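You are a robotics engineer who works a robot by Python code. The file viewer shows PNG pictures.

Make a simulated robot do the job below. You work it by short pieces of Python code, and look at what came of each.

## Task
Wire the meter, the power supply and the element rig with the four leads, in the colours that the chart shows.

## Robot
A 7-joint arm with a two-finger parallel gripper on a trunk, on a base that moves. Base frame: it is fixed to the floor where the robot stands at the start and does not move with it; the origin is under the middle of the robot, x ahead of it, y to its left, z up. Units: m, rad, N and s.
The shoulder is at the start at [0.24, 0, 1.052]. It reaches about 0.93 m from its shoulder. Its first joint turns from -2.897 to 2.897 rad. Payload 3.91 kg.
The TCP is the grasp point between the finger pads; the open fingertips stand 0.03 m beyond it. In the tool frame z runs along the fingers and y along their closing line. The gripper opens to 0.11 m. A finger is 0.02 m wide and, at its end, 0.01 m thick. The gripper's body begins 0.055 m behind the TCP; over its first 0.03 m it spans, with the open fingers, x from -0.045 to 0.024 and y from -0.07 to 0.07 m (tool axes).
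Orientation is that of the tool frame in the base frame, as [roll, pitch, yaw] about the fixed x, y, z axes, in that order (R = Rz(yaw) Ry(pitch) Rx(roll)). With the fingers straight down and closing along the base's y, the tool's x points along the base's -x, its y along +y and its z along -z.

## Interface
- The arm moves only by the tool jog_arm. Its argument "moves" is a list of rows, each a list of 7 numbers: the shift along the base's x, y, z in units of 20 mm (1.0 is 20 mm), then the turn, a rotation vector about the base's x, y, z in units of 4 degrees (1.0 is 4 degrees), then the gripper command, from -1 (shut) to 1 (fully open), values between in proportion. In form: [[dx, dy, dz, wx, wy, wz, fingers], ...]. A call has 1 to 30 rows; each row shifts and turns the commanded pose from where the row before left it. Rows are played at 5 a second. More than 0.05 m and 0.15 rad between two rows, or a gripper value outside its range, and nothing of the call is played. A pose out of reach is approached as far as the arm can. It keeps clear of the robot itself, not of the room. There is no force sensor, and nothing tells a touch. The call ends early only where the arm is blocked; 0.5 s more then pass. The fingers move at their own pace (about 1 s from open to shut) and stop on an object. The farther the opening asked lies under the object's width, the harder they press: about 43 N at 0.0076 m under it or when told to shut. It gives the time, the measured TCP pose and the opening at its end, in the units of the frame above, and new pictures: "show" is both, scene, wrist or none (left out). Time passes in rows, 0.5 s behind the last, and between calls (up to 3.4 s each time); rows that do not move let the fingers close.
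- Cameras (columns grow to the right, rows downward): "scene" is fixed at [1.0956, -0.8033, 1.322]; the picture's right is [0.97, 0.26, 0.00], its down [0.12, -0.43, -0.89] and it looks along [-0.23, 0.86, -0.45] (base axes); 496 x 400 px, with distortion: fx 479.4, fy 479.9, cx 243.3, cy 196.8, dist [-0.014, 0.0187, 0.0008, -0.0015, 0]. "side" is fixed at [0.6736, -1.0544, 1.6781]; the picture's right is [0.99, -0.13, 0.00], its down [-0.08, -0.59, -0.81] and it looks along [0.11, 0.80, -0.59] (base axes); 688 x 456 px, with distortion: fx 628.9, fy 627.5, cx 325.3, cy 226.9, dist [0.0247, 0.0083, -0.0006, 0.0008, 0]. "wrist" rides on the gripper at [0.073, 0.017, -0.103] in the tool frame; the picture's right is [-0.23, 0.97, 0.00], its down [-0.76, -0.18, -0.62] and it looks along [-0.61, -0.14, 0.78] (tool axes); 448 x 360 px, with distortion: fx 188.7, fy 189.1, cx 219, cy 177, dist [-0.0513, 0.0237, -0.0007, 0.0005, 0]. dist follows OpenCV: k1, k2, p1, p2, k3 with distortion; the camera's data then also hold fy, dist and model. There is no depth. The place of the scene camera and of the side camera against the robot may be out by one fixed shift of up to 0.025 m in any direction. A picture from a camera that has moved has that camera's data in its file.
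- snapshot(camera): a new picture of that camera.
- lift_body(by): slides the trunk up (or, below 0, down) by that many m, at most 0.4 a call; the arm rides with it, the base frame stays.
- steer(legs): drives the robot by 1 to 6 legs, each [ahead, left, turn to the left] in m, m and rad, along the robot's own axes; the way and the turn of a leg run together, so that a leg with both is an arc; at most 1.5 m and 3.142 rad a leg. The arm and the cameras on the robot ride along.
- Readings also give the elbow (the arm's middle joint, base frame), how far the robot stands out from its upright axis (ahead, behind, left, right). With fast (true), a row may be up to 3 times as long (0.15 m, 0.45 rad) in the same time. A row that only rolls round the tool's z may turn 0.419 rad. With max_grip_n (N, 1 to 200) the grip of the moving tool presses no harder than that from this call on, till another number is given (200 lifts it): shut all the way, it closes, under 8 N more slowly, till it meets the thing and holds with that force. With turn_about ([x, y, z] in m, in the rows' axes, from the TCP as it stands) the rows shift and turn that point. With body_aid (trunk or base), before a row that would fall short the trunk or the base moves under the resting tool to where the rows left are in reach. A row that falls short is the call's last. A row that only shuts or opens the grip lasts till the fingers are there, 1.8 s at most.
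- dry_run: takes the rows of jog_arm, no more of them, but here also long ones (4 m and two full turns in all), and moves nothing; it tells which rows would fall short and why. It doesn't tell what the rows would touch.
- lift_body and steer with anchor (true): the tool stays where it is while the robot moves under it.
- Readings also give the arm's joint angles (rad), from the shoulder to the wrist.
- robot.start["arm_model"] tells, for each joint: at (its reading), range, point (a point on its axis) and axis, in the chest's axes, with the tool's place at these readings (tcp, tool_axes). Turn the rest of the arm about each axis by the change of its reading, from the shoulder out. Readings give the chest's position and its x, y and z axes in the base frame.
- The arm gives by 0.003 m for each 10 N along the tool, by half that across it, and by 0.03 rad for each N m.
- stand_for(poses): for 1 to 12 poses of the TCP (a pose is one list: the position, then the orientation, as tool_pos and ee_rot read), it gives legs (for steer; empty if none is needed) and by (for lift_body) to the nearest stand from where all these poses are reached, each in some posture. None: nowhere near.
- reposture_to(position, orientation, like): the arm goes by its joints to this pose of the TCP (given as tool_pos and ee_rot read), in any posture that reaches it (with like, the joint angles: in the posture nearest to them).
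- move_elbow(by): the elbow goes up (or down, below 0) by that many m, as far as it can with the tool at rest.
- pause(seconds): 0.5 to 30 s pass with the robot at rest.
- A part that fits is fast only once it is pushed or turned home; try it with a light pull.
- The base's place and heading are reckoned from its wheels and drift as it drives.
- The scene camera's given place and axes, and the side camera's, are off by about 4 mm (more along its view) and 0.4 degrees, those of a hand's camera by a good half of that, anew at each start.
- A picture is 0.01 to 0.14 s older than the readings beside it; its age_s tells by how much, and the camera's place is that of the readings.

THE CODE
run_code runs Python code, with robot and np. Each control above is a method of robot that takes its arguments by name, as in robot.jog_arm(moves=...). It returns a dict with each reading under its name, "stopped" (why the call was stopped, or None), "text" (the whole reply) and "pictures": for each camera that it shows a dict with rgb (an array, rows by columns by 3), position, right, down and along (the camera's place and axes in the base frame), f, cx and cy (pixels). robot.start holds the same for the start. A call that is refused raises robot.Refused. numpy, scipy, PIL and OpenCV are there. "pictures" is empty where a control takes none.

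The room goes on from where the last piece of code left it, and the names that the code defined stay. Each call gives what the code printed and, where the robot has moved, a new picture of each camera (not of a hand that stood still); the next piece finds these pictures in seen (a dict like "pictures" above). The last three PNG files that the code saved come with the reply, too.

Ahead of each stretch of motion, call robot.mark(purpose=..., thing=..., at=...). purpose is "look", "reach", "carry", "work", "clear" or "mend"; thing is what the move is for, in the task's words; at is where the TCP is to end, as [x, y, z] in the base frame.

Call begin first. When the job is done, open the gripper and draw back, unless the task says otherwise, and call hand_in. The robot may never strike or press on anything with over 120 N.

Request:
begin()

```text
The code runs in /workdir/runs/start0.
time: 0.0
tool_pos: [0.5513, -0.0645, 1.192]
ee_rot: [3.14, 0.0, 3.141]
grip_width: 0.1101
joint angles: [1.325, 2.0, -0.841, 1.923, -0.846, 2.011, -2.208]
elbow: [0.3414, -0.2998, 1.2229]
trunk travel left (down, up): [-0.567, 0.115]
robot x, y, heading: [-0.0004, -0.0016, -0.001]
stands out: [0.603, 0.34, 0.34, 0.374]
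chest position: [0.1413, 0.0001, 1.0529]
chest axes: [[1.0, 0.0, 0.0], [0.0, 1.0, 0.0], [0.0, 0.0, 1.0]]
at 0 s; pictures: scene, wrist, side
```

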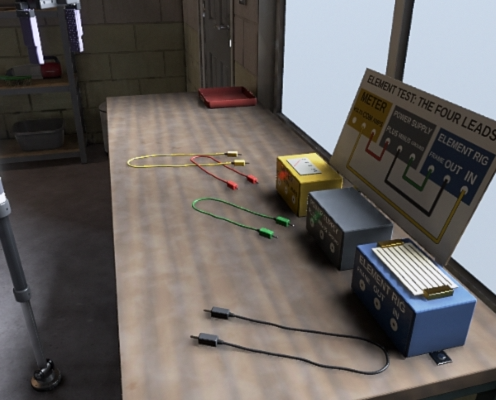

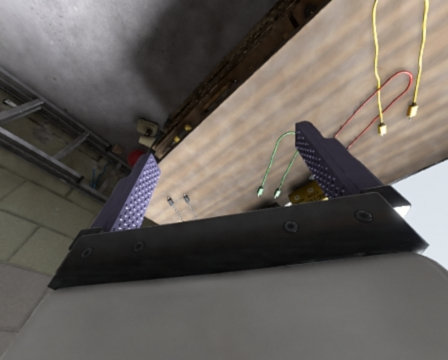

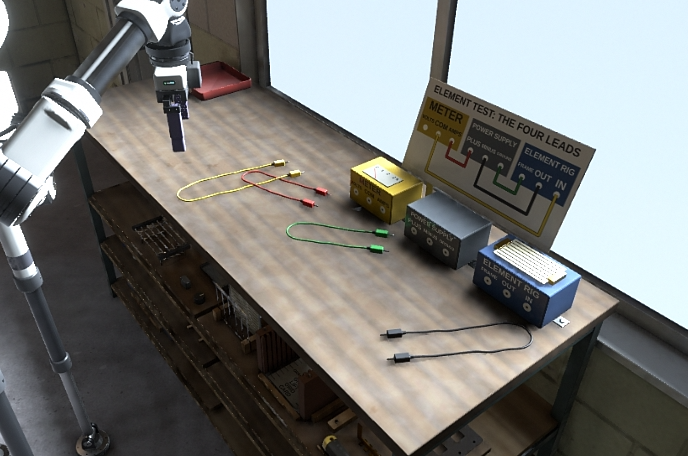

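```python
from PIL import Image
import cv2
s=robot.start
print(s.keys())
for k,v in s['pictures'].items():
    print(k,{a:(b if a!='rgb' else b.shape) for a,b in v.items()})
print(s['arm_model'])
def crop(p,box,sc,name):
    im=Image.fromarray(p['rgb']).crop(box); im=im.resize((int(im.width*sc),int(im.height*sc)),Image.LANCZOS); im.save(name)
P=s['pictures']
crop(P['side'],(390,70,610,260),5,'a.png')
crop(P['scene'],(320,60,496,270),5,'b.png')
crop(P['side'],(330,140,600,340),5,'c.png')
```

```text
dict_keys(['stopped', 'text', 'time', 'tool_pos', 'ee_rot', 'grip_width', 'joint angles', 'elbow', 'trunk travel left (down, up)', 'robot x, y, heading', 'stands out', 'chest position', 'chest axes', 'pictures', 'arm_model'])
scene {'position': array([ 1.0956, -0.8033,  1.322 ]), 'right': array([0.9662, 0.2578, 0.    ]), 'down': array([ 0.1152, -0.4317, -0.8946]), 'along': array([-0.2306,  0.8644, -0.4468]), 'f': 479.4, 'cx': 243.3, 'cy': 196.8, 'fy': 479.9, 'dist': array([-0.014 ,  0.0187,  0.0008, -0.0015,  0.    ]), 'model': 'radial', 'age_s': 0.102, 'rgb': (400, 496, 3)}
wrist {'position': array([ 0.4776, -0.0451,  1.2953]), 'right': array([ 2.263e-01,  9.740e-01, -4.000e-04]), 'down': array([ 0.7616, -0.1767,  0.6235]), 'along': array([ 0.6073, -0.1414, -0.7817]), 'f': 188.7, 'cx': 219.0, 'cy': 177.0, 'fy': 189.1, 'dist': array([-0.0513,  0.0237, -0.0007,  0.0005,  0.    ]), 'model': 'radial', 'age_s': 0.021, 'rgb': (360, 448, 3)}
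side {'position': array([ 0.6736, -1.0544,  1.6781]), 'right': array([ 0.9912, -0.1321,  0.    ]), 'down': array([-0.0781, -0.5856, -0.8068]), 'along': array([ 0.1066,  0.7997, -0.5908]), 'f': 628.9, 'cx': 325.3, 'cy': 226.9, 'fy': 627.5, 'dist': array([ 0.0247,  0.0083, -0.0006,  0.0008,  0.    ]), 'model': 'radial', 'age_s': 0.065, 'rgb': (456, 688, 3)}
{'at': [1.32505, 1.99945, -0.84107, 1.92405, -0.84648, 2.00992, -2.20802], 'range': [[-2.86234, 2.86234], [-1.15192, 2.16421], [-2.56563, 2.56563], [0.03491, 2.56563], [-2.86234, 2.86234], [-2.00713, 2.00713], [-3.00197, 3.00197]], 'point': [[0.1, 0.0, 0.1], [0.1, 0.0, 0.0], [0.1239, -0.0953, 0.0449], [0.2028, -0.3017, 0.171], [0.2801, -0.2416, 0.2412], [0.412, -0.0636, 0.3452], [0.412, -0.0636, 0.2752]], 'axis': [[0.0, 0.0, -1.0], [-0.97, -0.2433, 0.0], [0.2213, -0.8822, 0.4156], [-0.722, 0.1383, 0.6779], [0.5385, 0.7275, 0.4252], [-0.8037, 0.595, 0.0], [0.0, 0.0, -1.0]], 'slides': [False, False, False, False, False, False, False], 'tcp': [0.412, -0.0635, 0.1402], 'tool_axes': [[-1.0, 0.0, 0.0], [0.0, 1.0, 0.0], [0.0, 0.0, -1.0]]}
at 0 s; pictures: a.png, b.png, c.png
```

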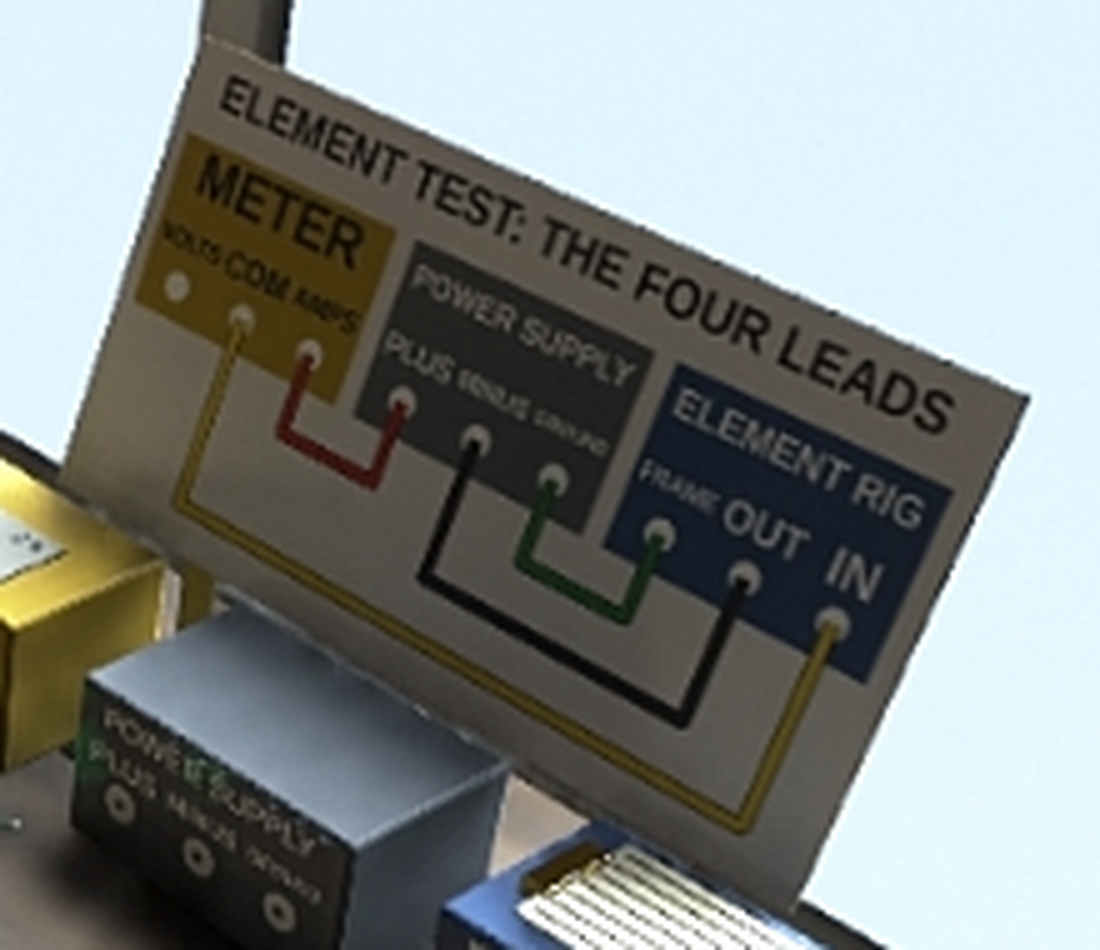

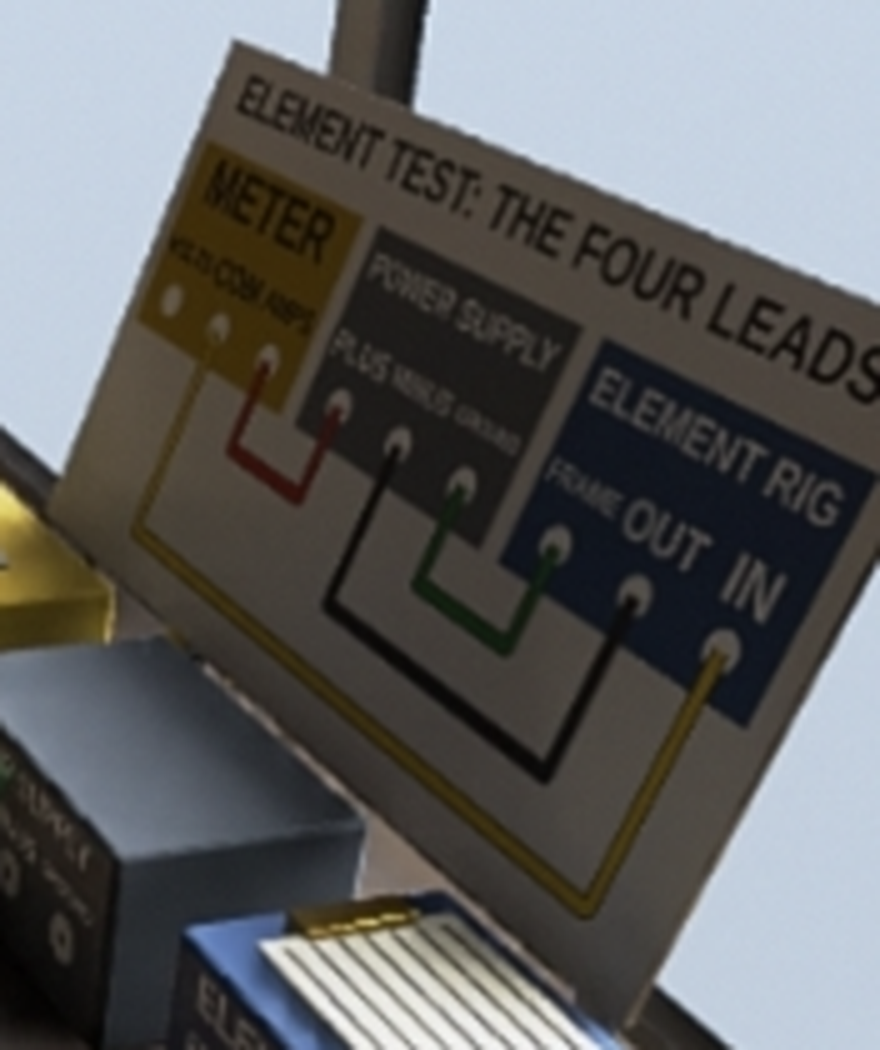

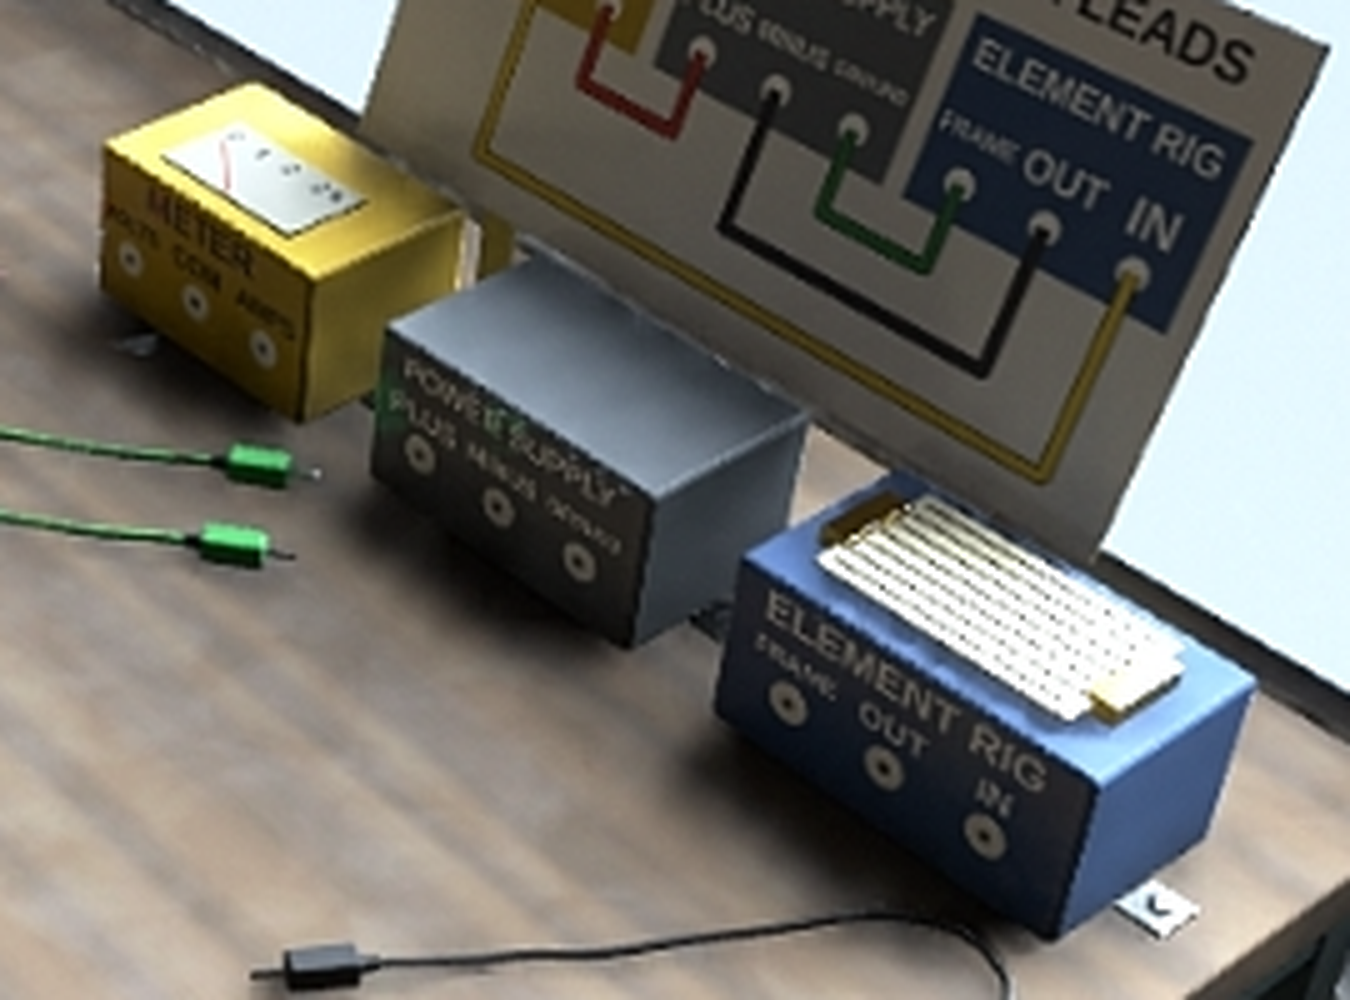

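```python
def avg(cam,n=8):
    ims=[];
    for i in range(n):
        r=robot.snapshot(camera=cam); p=r['pictures'][cam]; ims.append(p['rgb'].astype(float))
    p=dict(p); p['rgb']=np.clip(np.mean(ims,0),0,255).round().astype(np.uint8); p['fl']=np.mean(ims,0); return p
S0=avg('scene'); D0=avg('side'); W0=avg('wrist')
from PIL import ImageDraw
def gcrop(p,box,sc,name=None,gam=1.0,step=10,pts=None):
    a=p['rgb'] if isinstance(p,dict) else p
    if gam!=1: a=(255*(a/255.)**gam).astype(np.uint8)
    im=Image.fromarray(a).crop(box); im=im.resize((int(im.width*sc),int(im.height*sc)),Image.BICUBIC)
    d=ImageDraw.Draw(im)
    if step:
        for u in range(-(-box[0]//step)*step,box[2],step):
            x=(u+.5-box[0])*sc; d.line([x,0,x,7],fill=(255,0,255)); d.text((x+2,6),str(u),fill=(255,0,255))
        for v in range(-(-box[1]//step)*step,box[3],step):
            y=(v+.5-box[1])*sc; d.line([0,y,7,y],fill=(255,0,255)); d.text((8,y-5),str(v),fill=(255,0,255))
    if pts is not None:
        for q in pts:
            x=(q[0]+.5-box[0])*sc;y=(q[1]+.5-box[1])*sc
            d.line([x-4,y,x+4,y],fill=(0,255,255)); d.line([x,y-4,x,y+4],fill=(0,255,255))
    if name: im.save(name)
    return im
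def Kof(p): return np.array([[p['f'],0,p['cx']],[0,p['fy'],p['cy']],[0,0,1]])
def Rof(p): 
    M=np.array([p['right'],p['down'],p['along']]); U,_,V=np.linalg.svd(M); return U@V
def ray(p,uv):
    n=cv2.undistortPointsIter(np.array(uv,float).reshape(-1,1,2),Kof(p),np.array(p['dist']),None,None,(3,50,1e-9)).reshape(-1,2)
    d=np.c_[n,np.ones(len(n))]@Rof(p); d/=np.linalg.norm(d,axis=1,keepdims=True)
    return d[0] if np.ndim(uv)==1 else d
def proj(p,X):
    Xc=(np.array(X,float).reshape(-1,3)-p['position'])@Rof(p).T
    uv,_=cv2.projectPoints(Xc,np.zeros(3),np.zeros(3),Kof(p),np.array(p['dist']))
    uv=uv.reshape(-1,2); return uv[0] if np.ndim(X)==1 else uv
def tri(obs):
    A=np.zeros((3,3));b=np.zeros(3)
    for p,uv in obs:
        d=ray(p,uv);M=np.eye(3)-np.outer(d,d);A+=M;b+=M@p['position']
    X=np.linalg.solve(A,b)
    return X,[np.round(proj(p,X)-uv,2) for p,uv in obs]
def onz(p,uv,z):
    d=ray(p,uv); return p['position']+d*(z-p['position'][2])/d[2]
gcrop(D0,(340,150,590,335),6,'a.png',gam=.7)
gcrop(S0,(260,140,485,370),6,'b.png',gam=.7)
gcrop(D0,(165,145,405,265),6,'c.png')
```

```text
at 0 s; pictures: a.png, b.png, c.png
```

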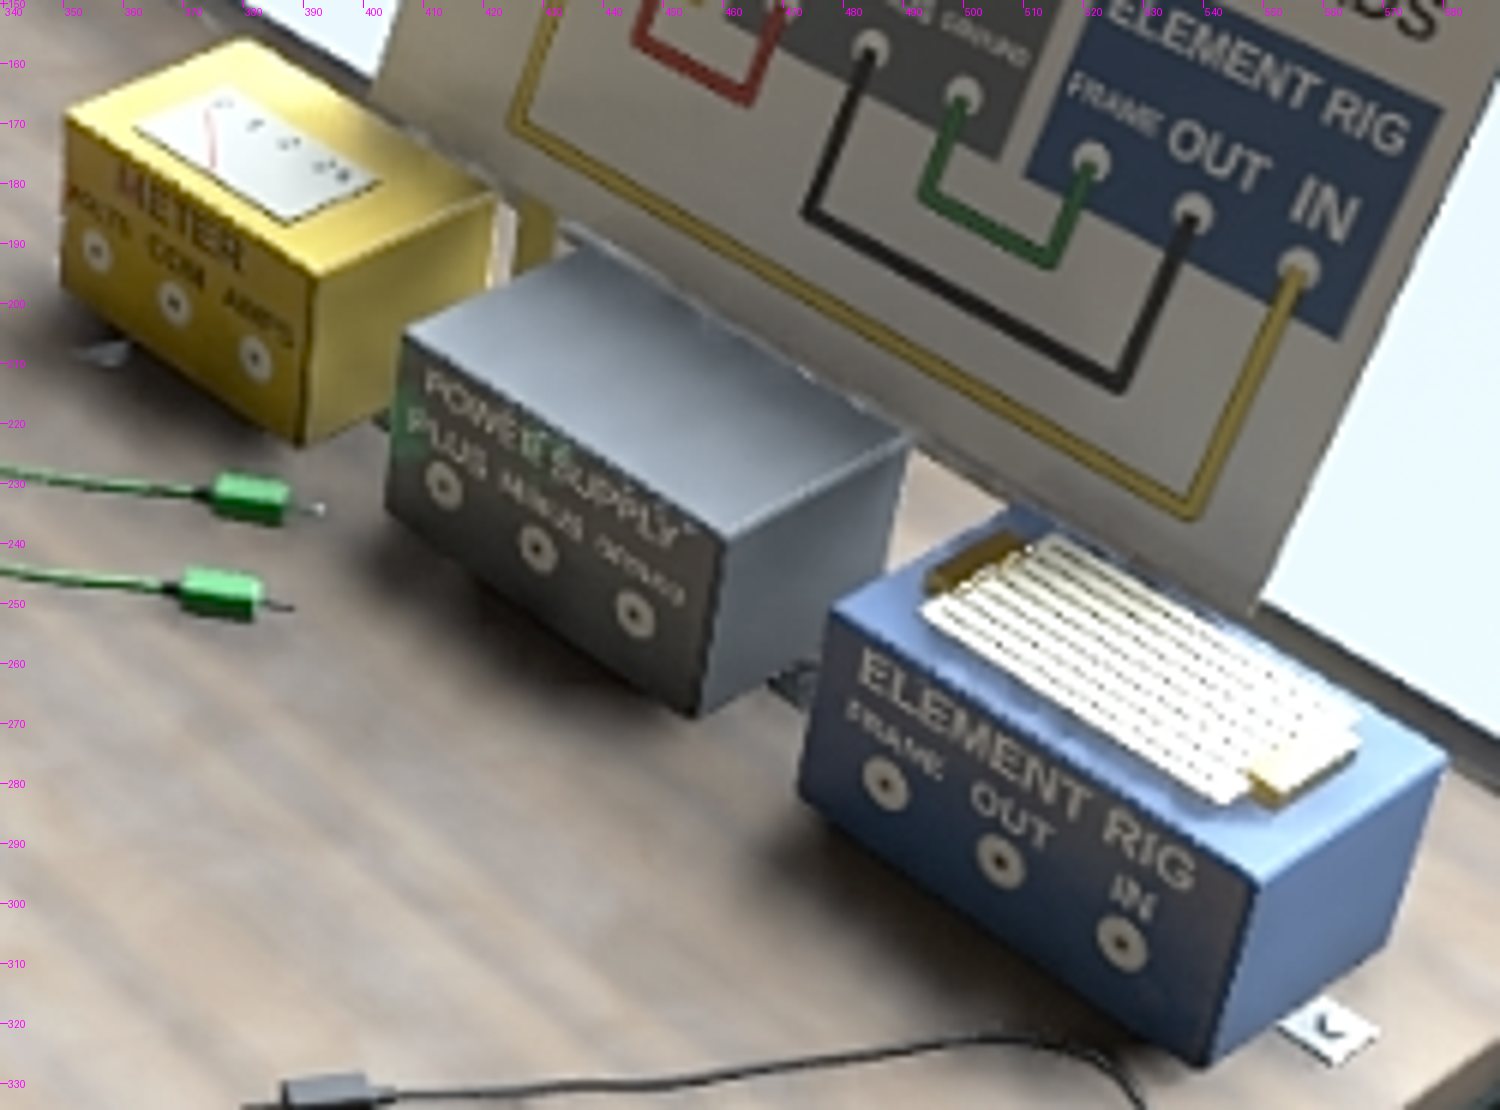

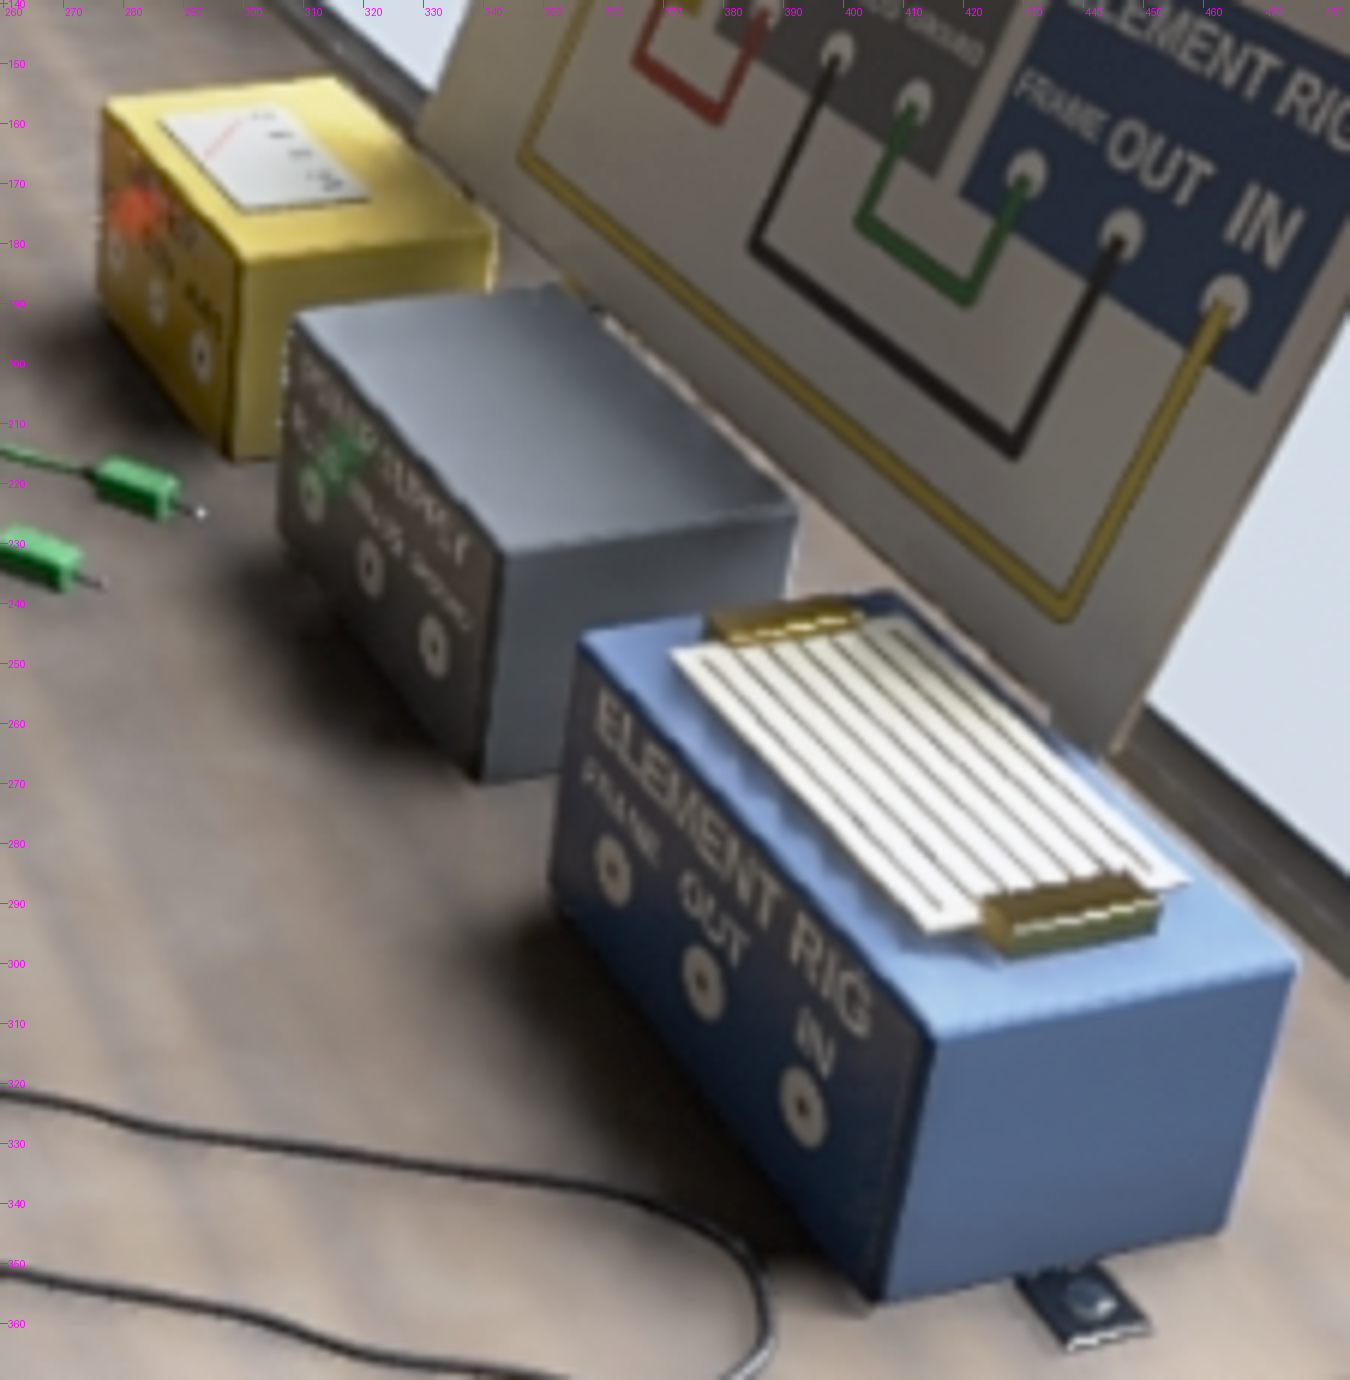

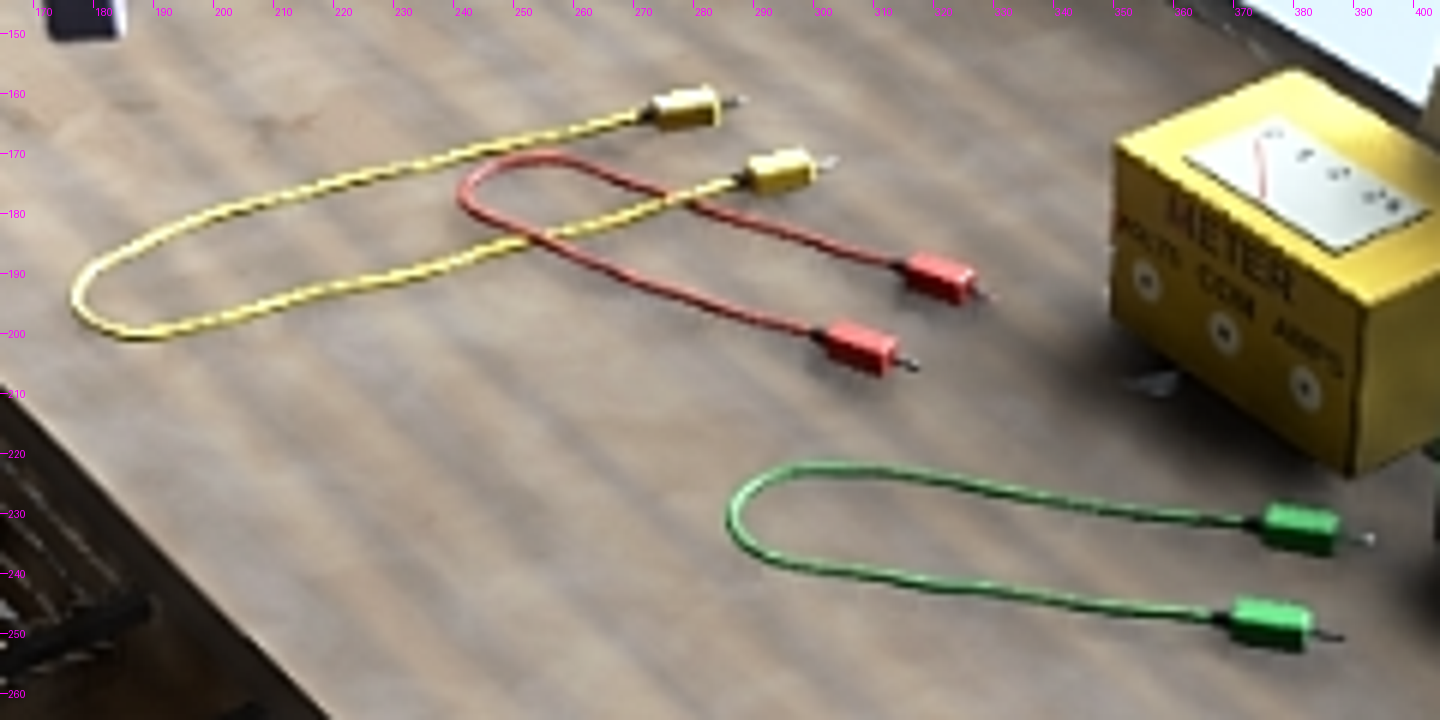

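```python
np.set_printoptions(precision=4,suppress=True,linewidth=150)
def cv(pts,o,sc): return np.array(pts,float)/sc+np.array(o)-.5
names=['VOLTS','COM','AMPS','PLUS','MINUS','GROUND','FRAME','OUT','IN']
sd=cv([(96,250),(174,302),(255,358),(444,486),(538,550),(635,614),(886,784),(1001,862),(1122,944)],(340,150),6)
sc_=cv([(116,253),(157,302),(201,357),(313,497),(370,567),(433,646),(613,872),(704,983),(804,1106)],(260,140),6)
sock0={}
for n,a,b in zip(names,sd,sc_):
    X,e=tri([(D0,a),(S0,b)]); sock0[n]=X; print(n,X,e)
cn=['m_tl','m_tr','m_br','m_tlb','m_trb','p_tl','p_tr','p_br','p_trb','r_tl','r_tr','r_br','r_trb','r_brb','r_bl']
cd=cv([(65,115),(316,277),(301,449),(246,37),(497,196),(406,332),(727,541),(697,718),(909,436),(832,606),(1261,881),(1207,1070),(1449,758),(1386,944),(797,792)],(340,150),6)
cs=cv([(104,102),(243,261),(231,463),(333,76),(494,230),(293,316),(503,556),(481,784),(797,511),(583,635),(932,1038),(880,1305),(1300,962),(1224,1230),(549,893)],(260,140),6)
for n,a,b in zip(cn,cd,cs):
    X,e=tri([(D0,a),(S0,b)]); print(n,X,e)
gcrop(S0,(115,135,305,250),8,'a.png')
gcrop(S0,(180,295,400,385),7,'b.png')
gcrop(D0,(365,310,545,375),8,'c.png')
```

```text
VOLTS [0.9139 0.1966 0.8545] [array([ 0.13, -0.35]), array([-0.2 ,  0.33])]
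COM [0.9376 0.1541 0.8559] [array([ 0.18, -0.49]), array([-0.28,  0.47])]
AMPS [0.9612 0.1116 0.8564] [array([ 0.23, -0.64]), array([-0.37,  0.62])]
PLUS [1.0134 0.0232 0.855 ] [array([ 0.23, -0.68]), array([-0.4,  0.7])]
MINUS [ 1.0368 -0.0206  0.8569] [array([ 0.3, -0.9]), array([-0.54,  0.95])]
GROUND [ 1.0605 -0.0613  0.857 ] [array([ 0.27, -0.84]), array([-0.5,  0.9])]
FRAME [ 1.1175 -0.1578  0.8551] [array([ 0.24, -0.89]), array([-0.52,  1.03])]
OUT [ 1.1417 -0.1985  0.8548] [array([ 0.26, -1.09]), array([-0.63,  1.31])]
IN [ 1.1652 -0.2401  0.8552] [array([ 0.27, -1.32]), array([-0.73,  1.64])]
m_tl [0.9034 0.2146 0.9085] [array([ 0.29, -0.69]), array([-0.41,  0.65])]
m_tr [0.9772 0.0903 0.906 ] [array([ 0.23, -0.57]), array([-0.35,  0.56])]
m_br [0.9768 0.092  0.8258] [array([ 0.22, -0.64]), array([-0.36,  0.63])]
m_tlb [0.9858 0.2619 0.9103] [array([ 0.22, -0.47]), array([-0.31,  0.45])]
m_trb [1.0583 0.1359 0.9068] [array([ 0.35, -0.73]), array([-0.5 ,  0.73])]
p_tl [1.0005 0.0461 0.9088] [array([ 0.22, -0.56]), array([-0.35,  0.57])]
p_tr [ 1.0787 -0.0875  0.9065] [array([ 0.22, -0.61]), array([-0.4 ,  0.67])]
p_br [ 1.0794 -0.0844  0.8265] [array([ 0.22, -0.78]), array([-0.44,  0.86])]
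p_trb [ 1.1596 -0.0379  0.9062] [array([ 0.13, -0.28]), array([-0.21,  0.31])]
r_tl [ 1.1025 -0.1258  0.907 ] [array([ 0.34, -0.95]), array([-0.63,  1.07])]
r_tr [ 1.185  -0.2724  0.9075] [array([ 0.2 , -0.77]), array([-0.49,  0.98])]
r_br [ 1.1859 -0.2702  0.8267] [array([ 0.16, -1.19]), array([-0.57,  1.55])]
r_trb [ 1.2655 -0.2274  0.9094] [array([ 0.42, -1.01]), array([-0.83,  1.27])]
r_brb [ 1.2661 -0.224   0.827 ] [array([ 0.24, -0.99]), array([-0.59,  1.26])]
r_bl [ 1.1027 -0.1239  0.822 ] [array([ 0.04, -0.16]), array([-0.09,  0.18])]
at 0 s; pictures: a.png, b.png, c.png
```

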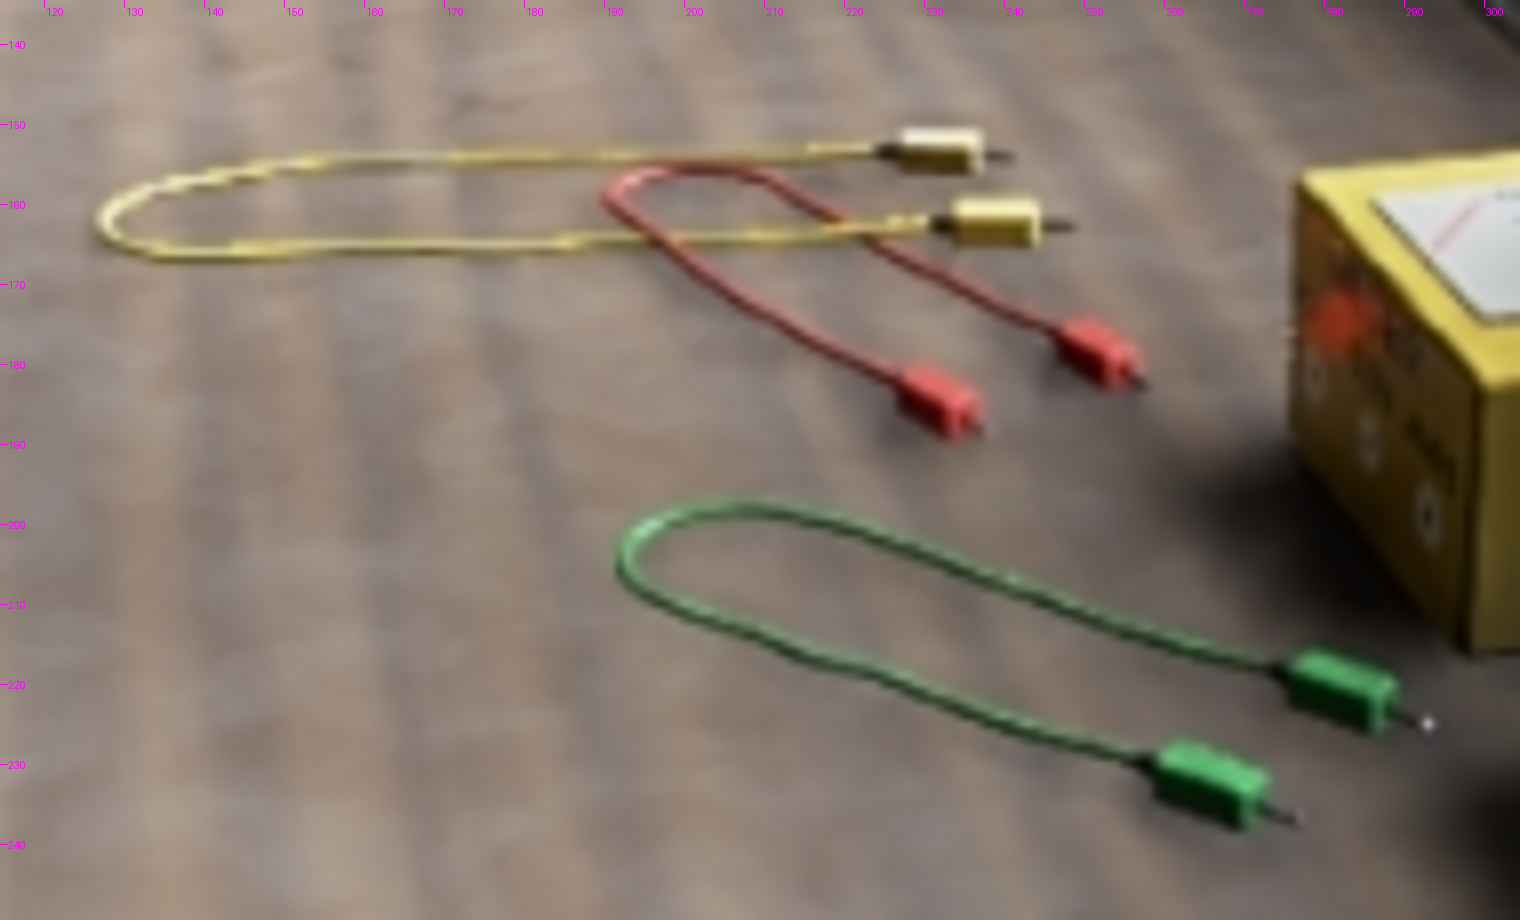

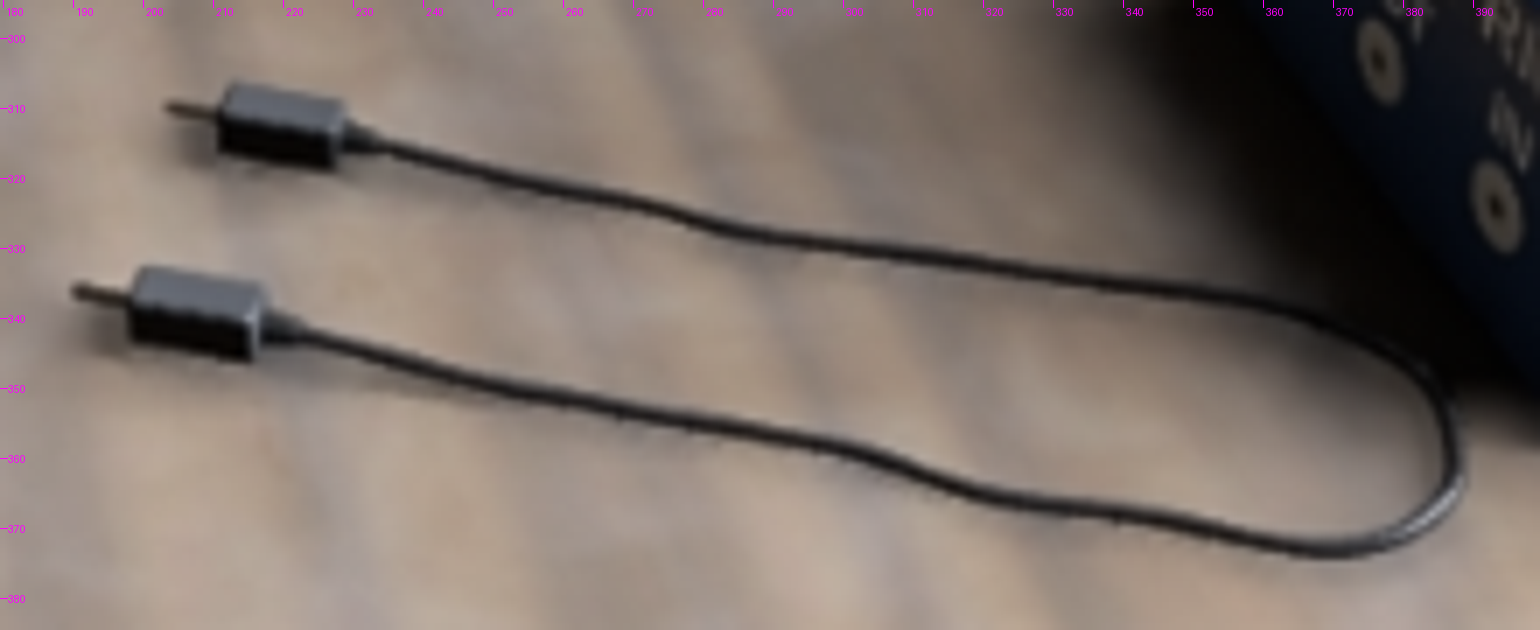

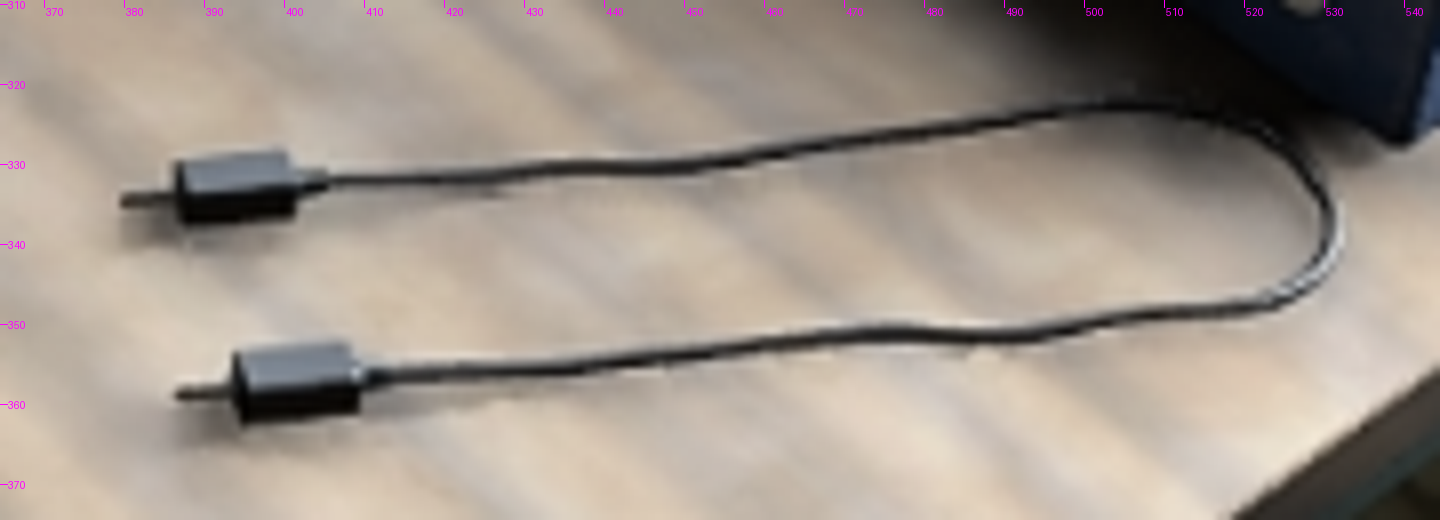

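```python
pn=['Y1','Y2','R1','R2','G1','G2','K1','K2']
# tip, tail(cord start)
dd={'Y1':[(746,101),(640,116)],'Y2':[(838,161),(732,182)],'R1':[(992,297),(892,265)],'R2':[(919,367),(811,333)],'G1':[(1375,540),(1246,523)],'G2':[(1344,637),(1210,618)]}
ss={'Y1':[(1014,156),(874,152)],'Y2':[(1076,226),(927,223)],'R1':[(1148,386),(1045,330)],'R2':[(985,435),(888,380)],'G1':[(1432,725),(1268,670)],'G2':[(1302,820),(1134,760)]}
plug0={}
for k in pn:
    if k[0]!='K': a=cv(dd[k],(165,145),6); b=cv(ss[k],(115,135),8)
    elif k=='K1': a=cv([(120,201),(329,180)],(365,310),8); b=cv([(164,107),(380,145)],(180,295),7)
    else: a=cv([(174,394),(388,376)],(365,310),8); b=cv([(71,291),(305,333)],(180,295),7)
    t,e1=tri([(D0,a[0]),(S0,b[0])]); h,e2=tri([(D0,a[1]),(S0,b[1])])
    t2=(onz(D0,a[0],.832)+onz(S0,b[0],.832))/2;h2=(onz(D0,a[1],.832)+onz(S0,b[1],.832))/2
    plug0[k]=(t,h)
    print(k,t,h,'len',np.linalg.norm(t-h).round(4),'yaw',np.degrees(np.arctan2(*(t-h)[1::-1])).round(1),np.degrees(np.arctan2(*(t2-h2)[1::-1])).round(1),e1[0],e2[0])
# top-down ortho from side
def ortho(p,z,x0=.3,x1=1.4,y0=-.6,y1=.7,res=.001):
    xs=np.arange(x1,x0,-res); ys=np.arange(y1,y0,-res)
    XX,YY=np.meshgrid(xs,ys,indexing='ij')
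    uv=proj(p,np.c_[XX.ravel(),YY.ravel(),np.full(XX.size,z)]).reshape(*XX.shape,2).astype(np.float32)
    im=Image.fromarray(cv2.remap(p['rgb'],uv[...,0],uv[...,1],cv2.INTER_CUBIC))
    d=ImageDraw.Draw(im)
    for x in np.arange(np.ceil(x0*10)/10,x1,.1):
        r=(x1-x)/res; d.line([0,r,im.width,r],fill=(255,0,255)); d.text((2,r+1),'x%.1f'%x,fill=(255,255,0))
    for y in np.arange(np.ceil(y0*10)/10,y1,.1):
        c=(y1-y)/res; d.line([c,0,c,im.height],fill=(255,0,255)); d.text((c+2,2),'y%.1f'%y,fill=(255,255,0))
    return im
ortho(D0,.827).save('a.png')
gcrop(W0,(0,0,448,360),3,'b.png',step=20)
```

```text
Y1 [0.7695 0.3953 0.8334] [0.7219 0.3862 0.8341] len 0.0485 yaw 10.8 9.4 [ 0.1  -0.28] [ 0.02 -0.06]
Y2 [0.8049 0.3427 0.8317] [0.7578 0.3276 0.8339] len 0.0495 yaw 17.7 12.7 [ 0.16 -0.44] [ 0.14 -0.39]
R1 [0.8564 0.2302 0.8297] [0.8179 0.2532 0.834 ] len 0.0451 yaw -30.8 -38.1 [ 0.14 -0.39] [ 0.14 -0.4 ]
R2 [0.8197 0.1778 0.8333] [0.7798 0.2105 0.8316] len 0.0516 yaw -39.3 -37.0 [ 0.08 -0.26] [ 0.1  -0.33]
G1 [0.9751 0.0444 0.8316] [0.929  0.0599 0.8327] len 0.0486 yaw -18.6 -20.4 [ 0.16 -0.51] [ 0.16 -0.52]
G2 [ 0.9518 -0.0094  0.8307] [0.9055 0.0069 0.8315] len 0.049 yaw -19.5 -20.7 [ 0.22 -0.79] [ 0.21 -0.76]
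K1 [ 0.8822 -0.2505  0.8289] [ 0.932  -0.2496  0.8282] len 0.0498 yaw -179.0 -179.8 [ 0.09 -1.13] [ 0.1  -1.13]
K2 [ 0.8824 -0.3091  0.8278] [ 0.932  -0.3064  0.8248] len 0.0498 yaw -176.9 179.9 [ 0.03 -1.09] [ 0.04 -1.57]
at 0 s; pictures: a.png, b.png
```

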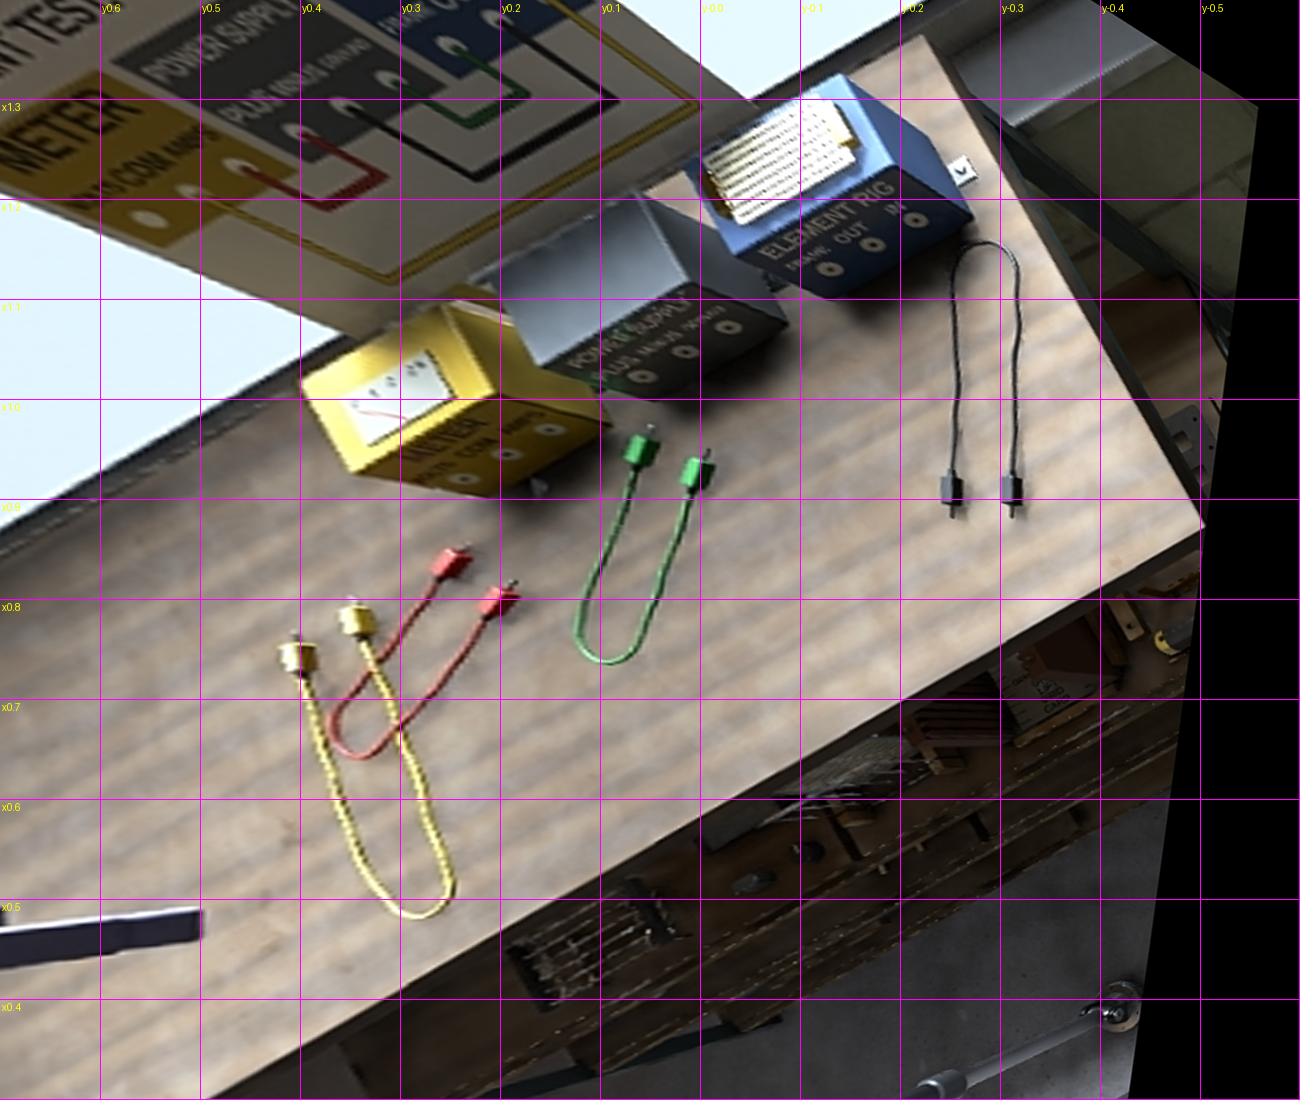

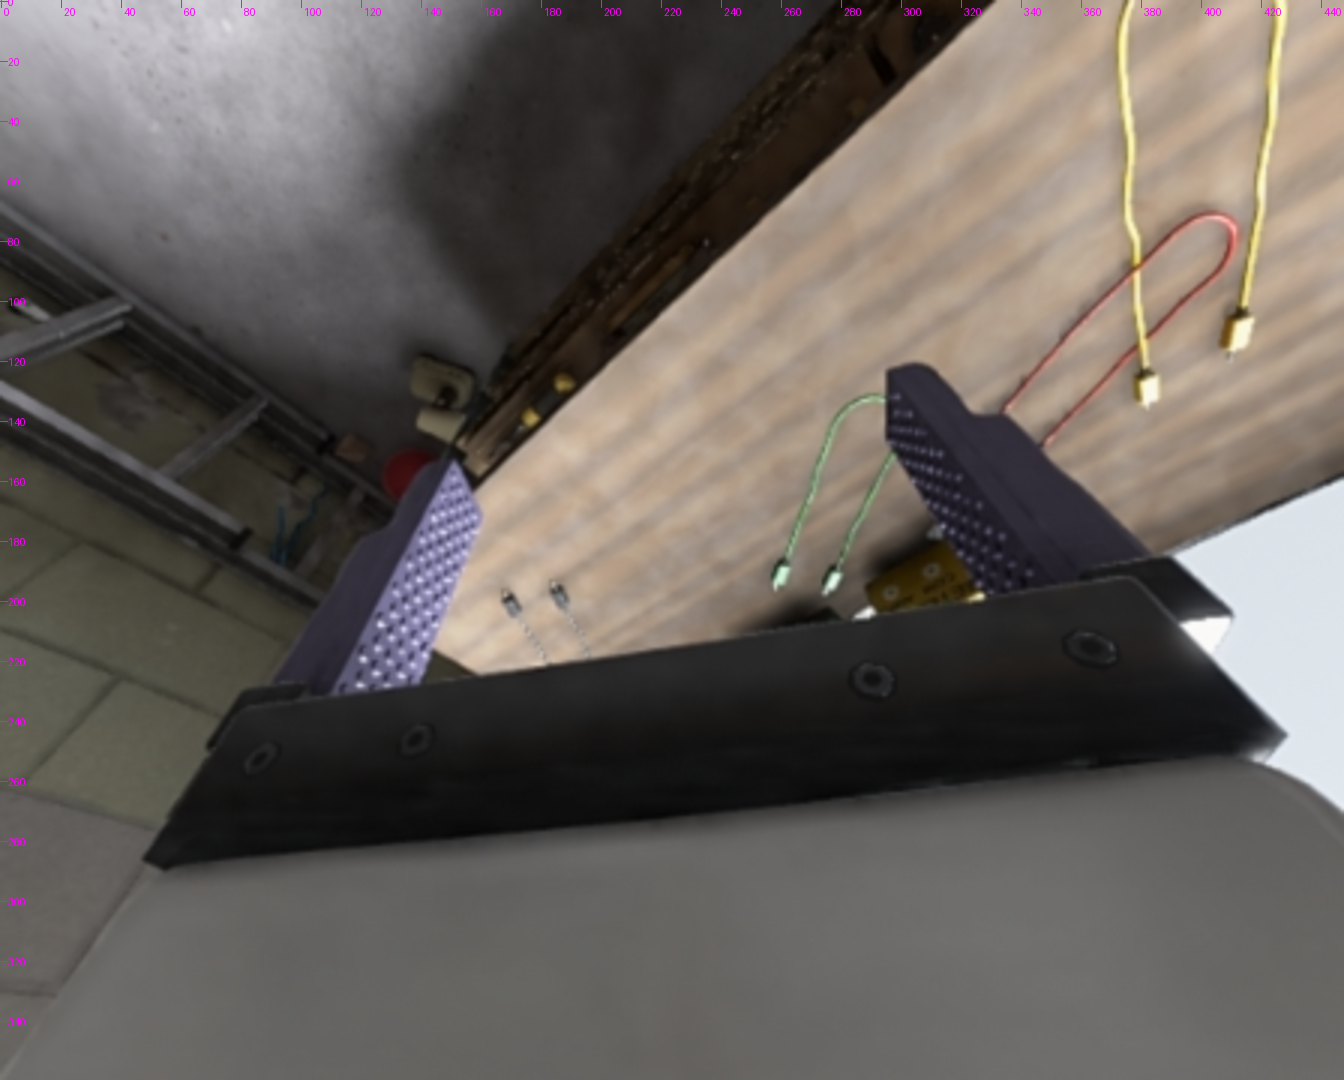

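```python
from scipy.spatial.transform import Rotation as Rot
gcrop(D0,(0,0,344,456),3,'a.png',gam=.6,step=20)
gcrop(S0,(0,0,248,400),3,'b.png',gam=.6,step=20)
gcrop(D0,(130,0,230,160),7,'c.png',gam=.7,step=20)
print('foot',tri([(D0,(93,440)),(S0,(45,378))]))
print('pole',tri([(D0,(60,366)),(S0,(22,296))]))
for nm,uv in [('beige',(146,128)),('red',(136,158)),('ladderfoot',(110,148))]:
    print(nm,onz(W0,uv,0),onz(W0,uv,0.1))
def Rtool(yaw_deg,tilt=0):
    # yaw: direction in which the plug's pin points (tool -x)
    return Rot.from_euler('z',yaw_deg,degrees=True).as_matrix()@Rot.from_euler('y',-tilt,degrees=True).as_matrix()@np.diag([-1,1,-1.])
def pose(p,yaw,tilt=0): return [float(v) for v in list(p)+list(Rot.from_matrix(Rtool(yaw,tilt)).as_euler('xyz'))]
nrm=np.array([np.cos(np.pi/6),.5,0]); lat=np.array([-.5,np.cos(np.pi/6),0])
ps=[pose(sock0[k]-nrm*.015+[0,0,.025],30) for k in ['COM','IN','MINUS']]
for k,yw in [('Y1',10),('R2',-37),('G1',-20),('K1',180),('K2',180)]:
    ps.append(pose((plug0[k][0]+plug0[k][1])/2+[0,0,.025],yw))
print(robot.stand_for(poses=ps)['text'])
```

```text
foot (array([0.1358, 0.1735, 0.0408]), [array([-0.02,  1.57]), array([ 0.51, -1.36])])
pole (array([0.1204, 0.1758, 0.3775]), [array([ 0.07, -0.58]), array([-0.22,  0.47])])
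beige [ 0.9157 -0.6977  0.    ] [ 0.8819 -0.6473  0.1   ]
red [ 1.1362 -0.8981  0.    ] [ 1.0854 -0.8323  0.1   ]
ladderfoot [ 1.0023 -1.0564  0.    ] [ 0.9618 -0.9783  0.1   ]
legs: [[0.3, -0.3, 0.0], [0.0, 0.0, 0.262]]
by: 0.0
at 0 s; pictures: scene, wrist, side, a.png, b.png, c.png
```

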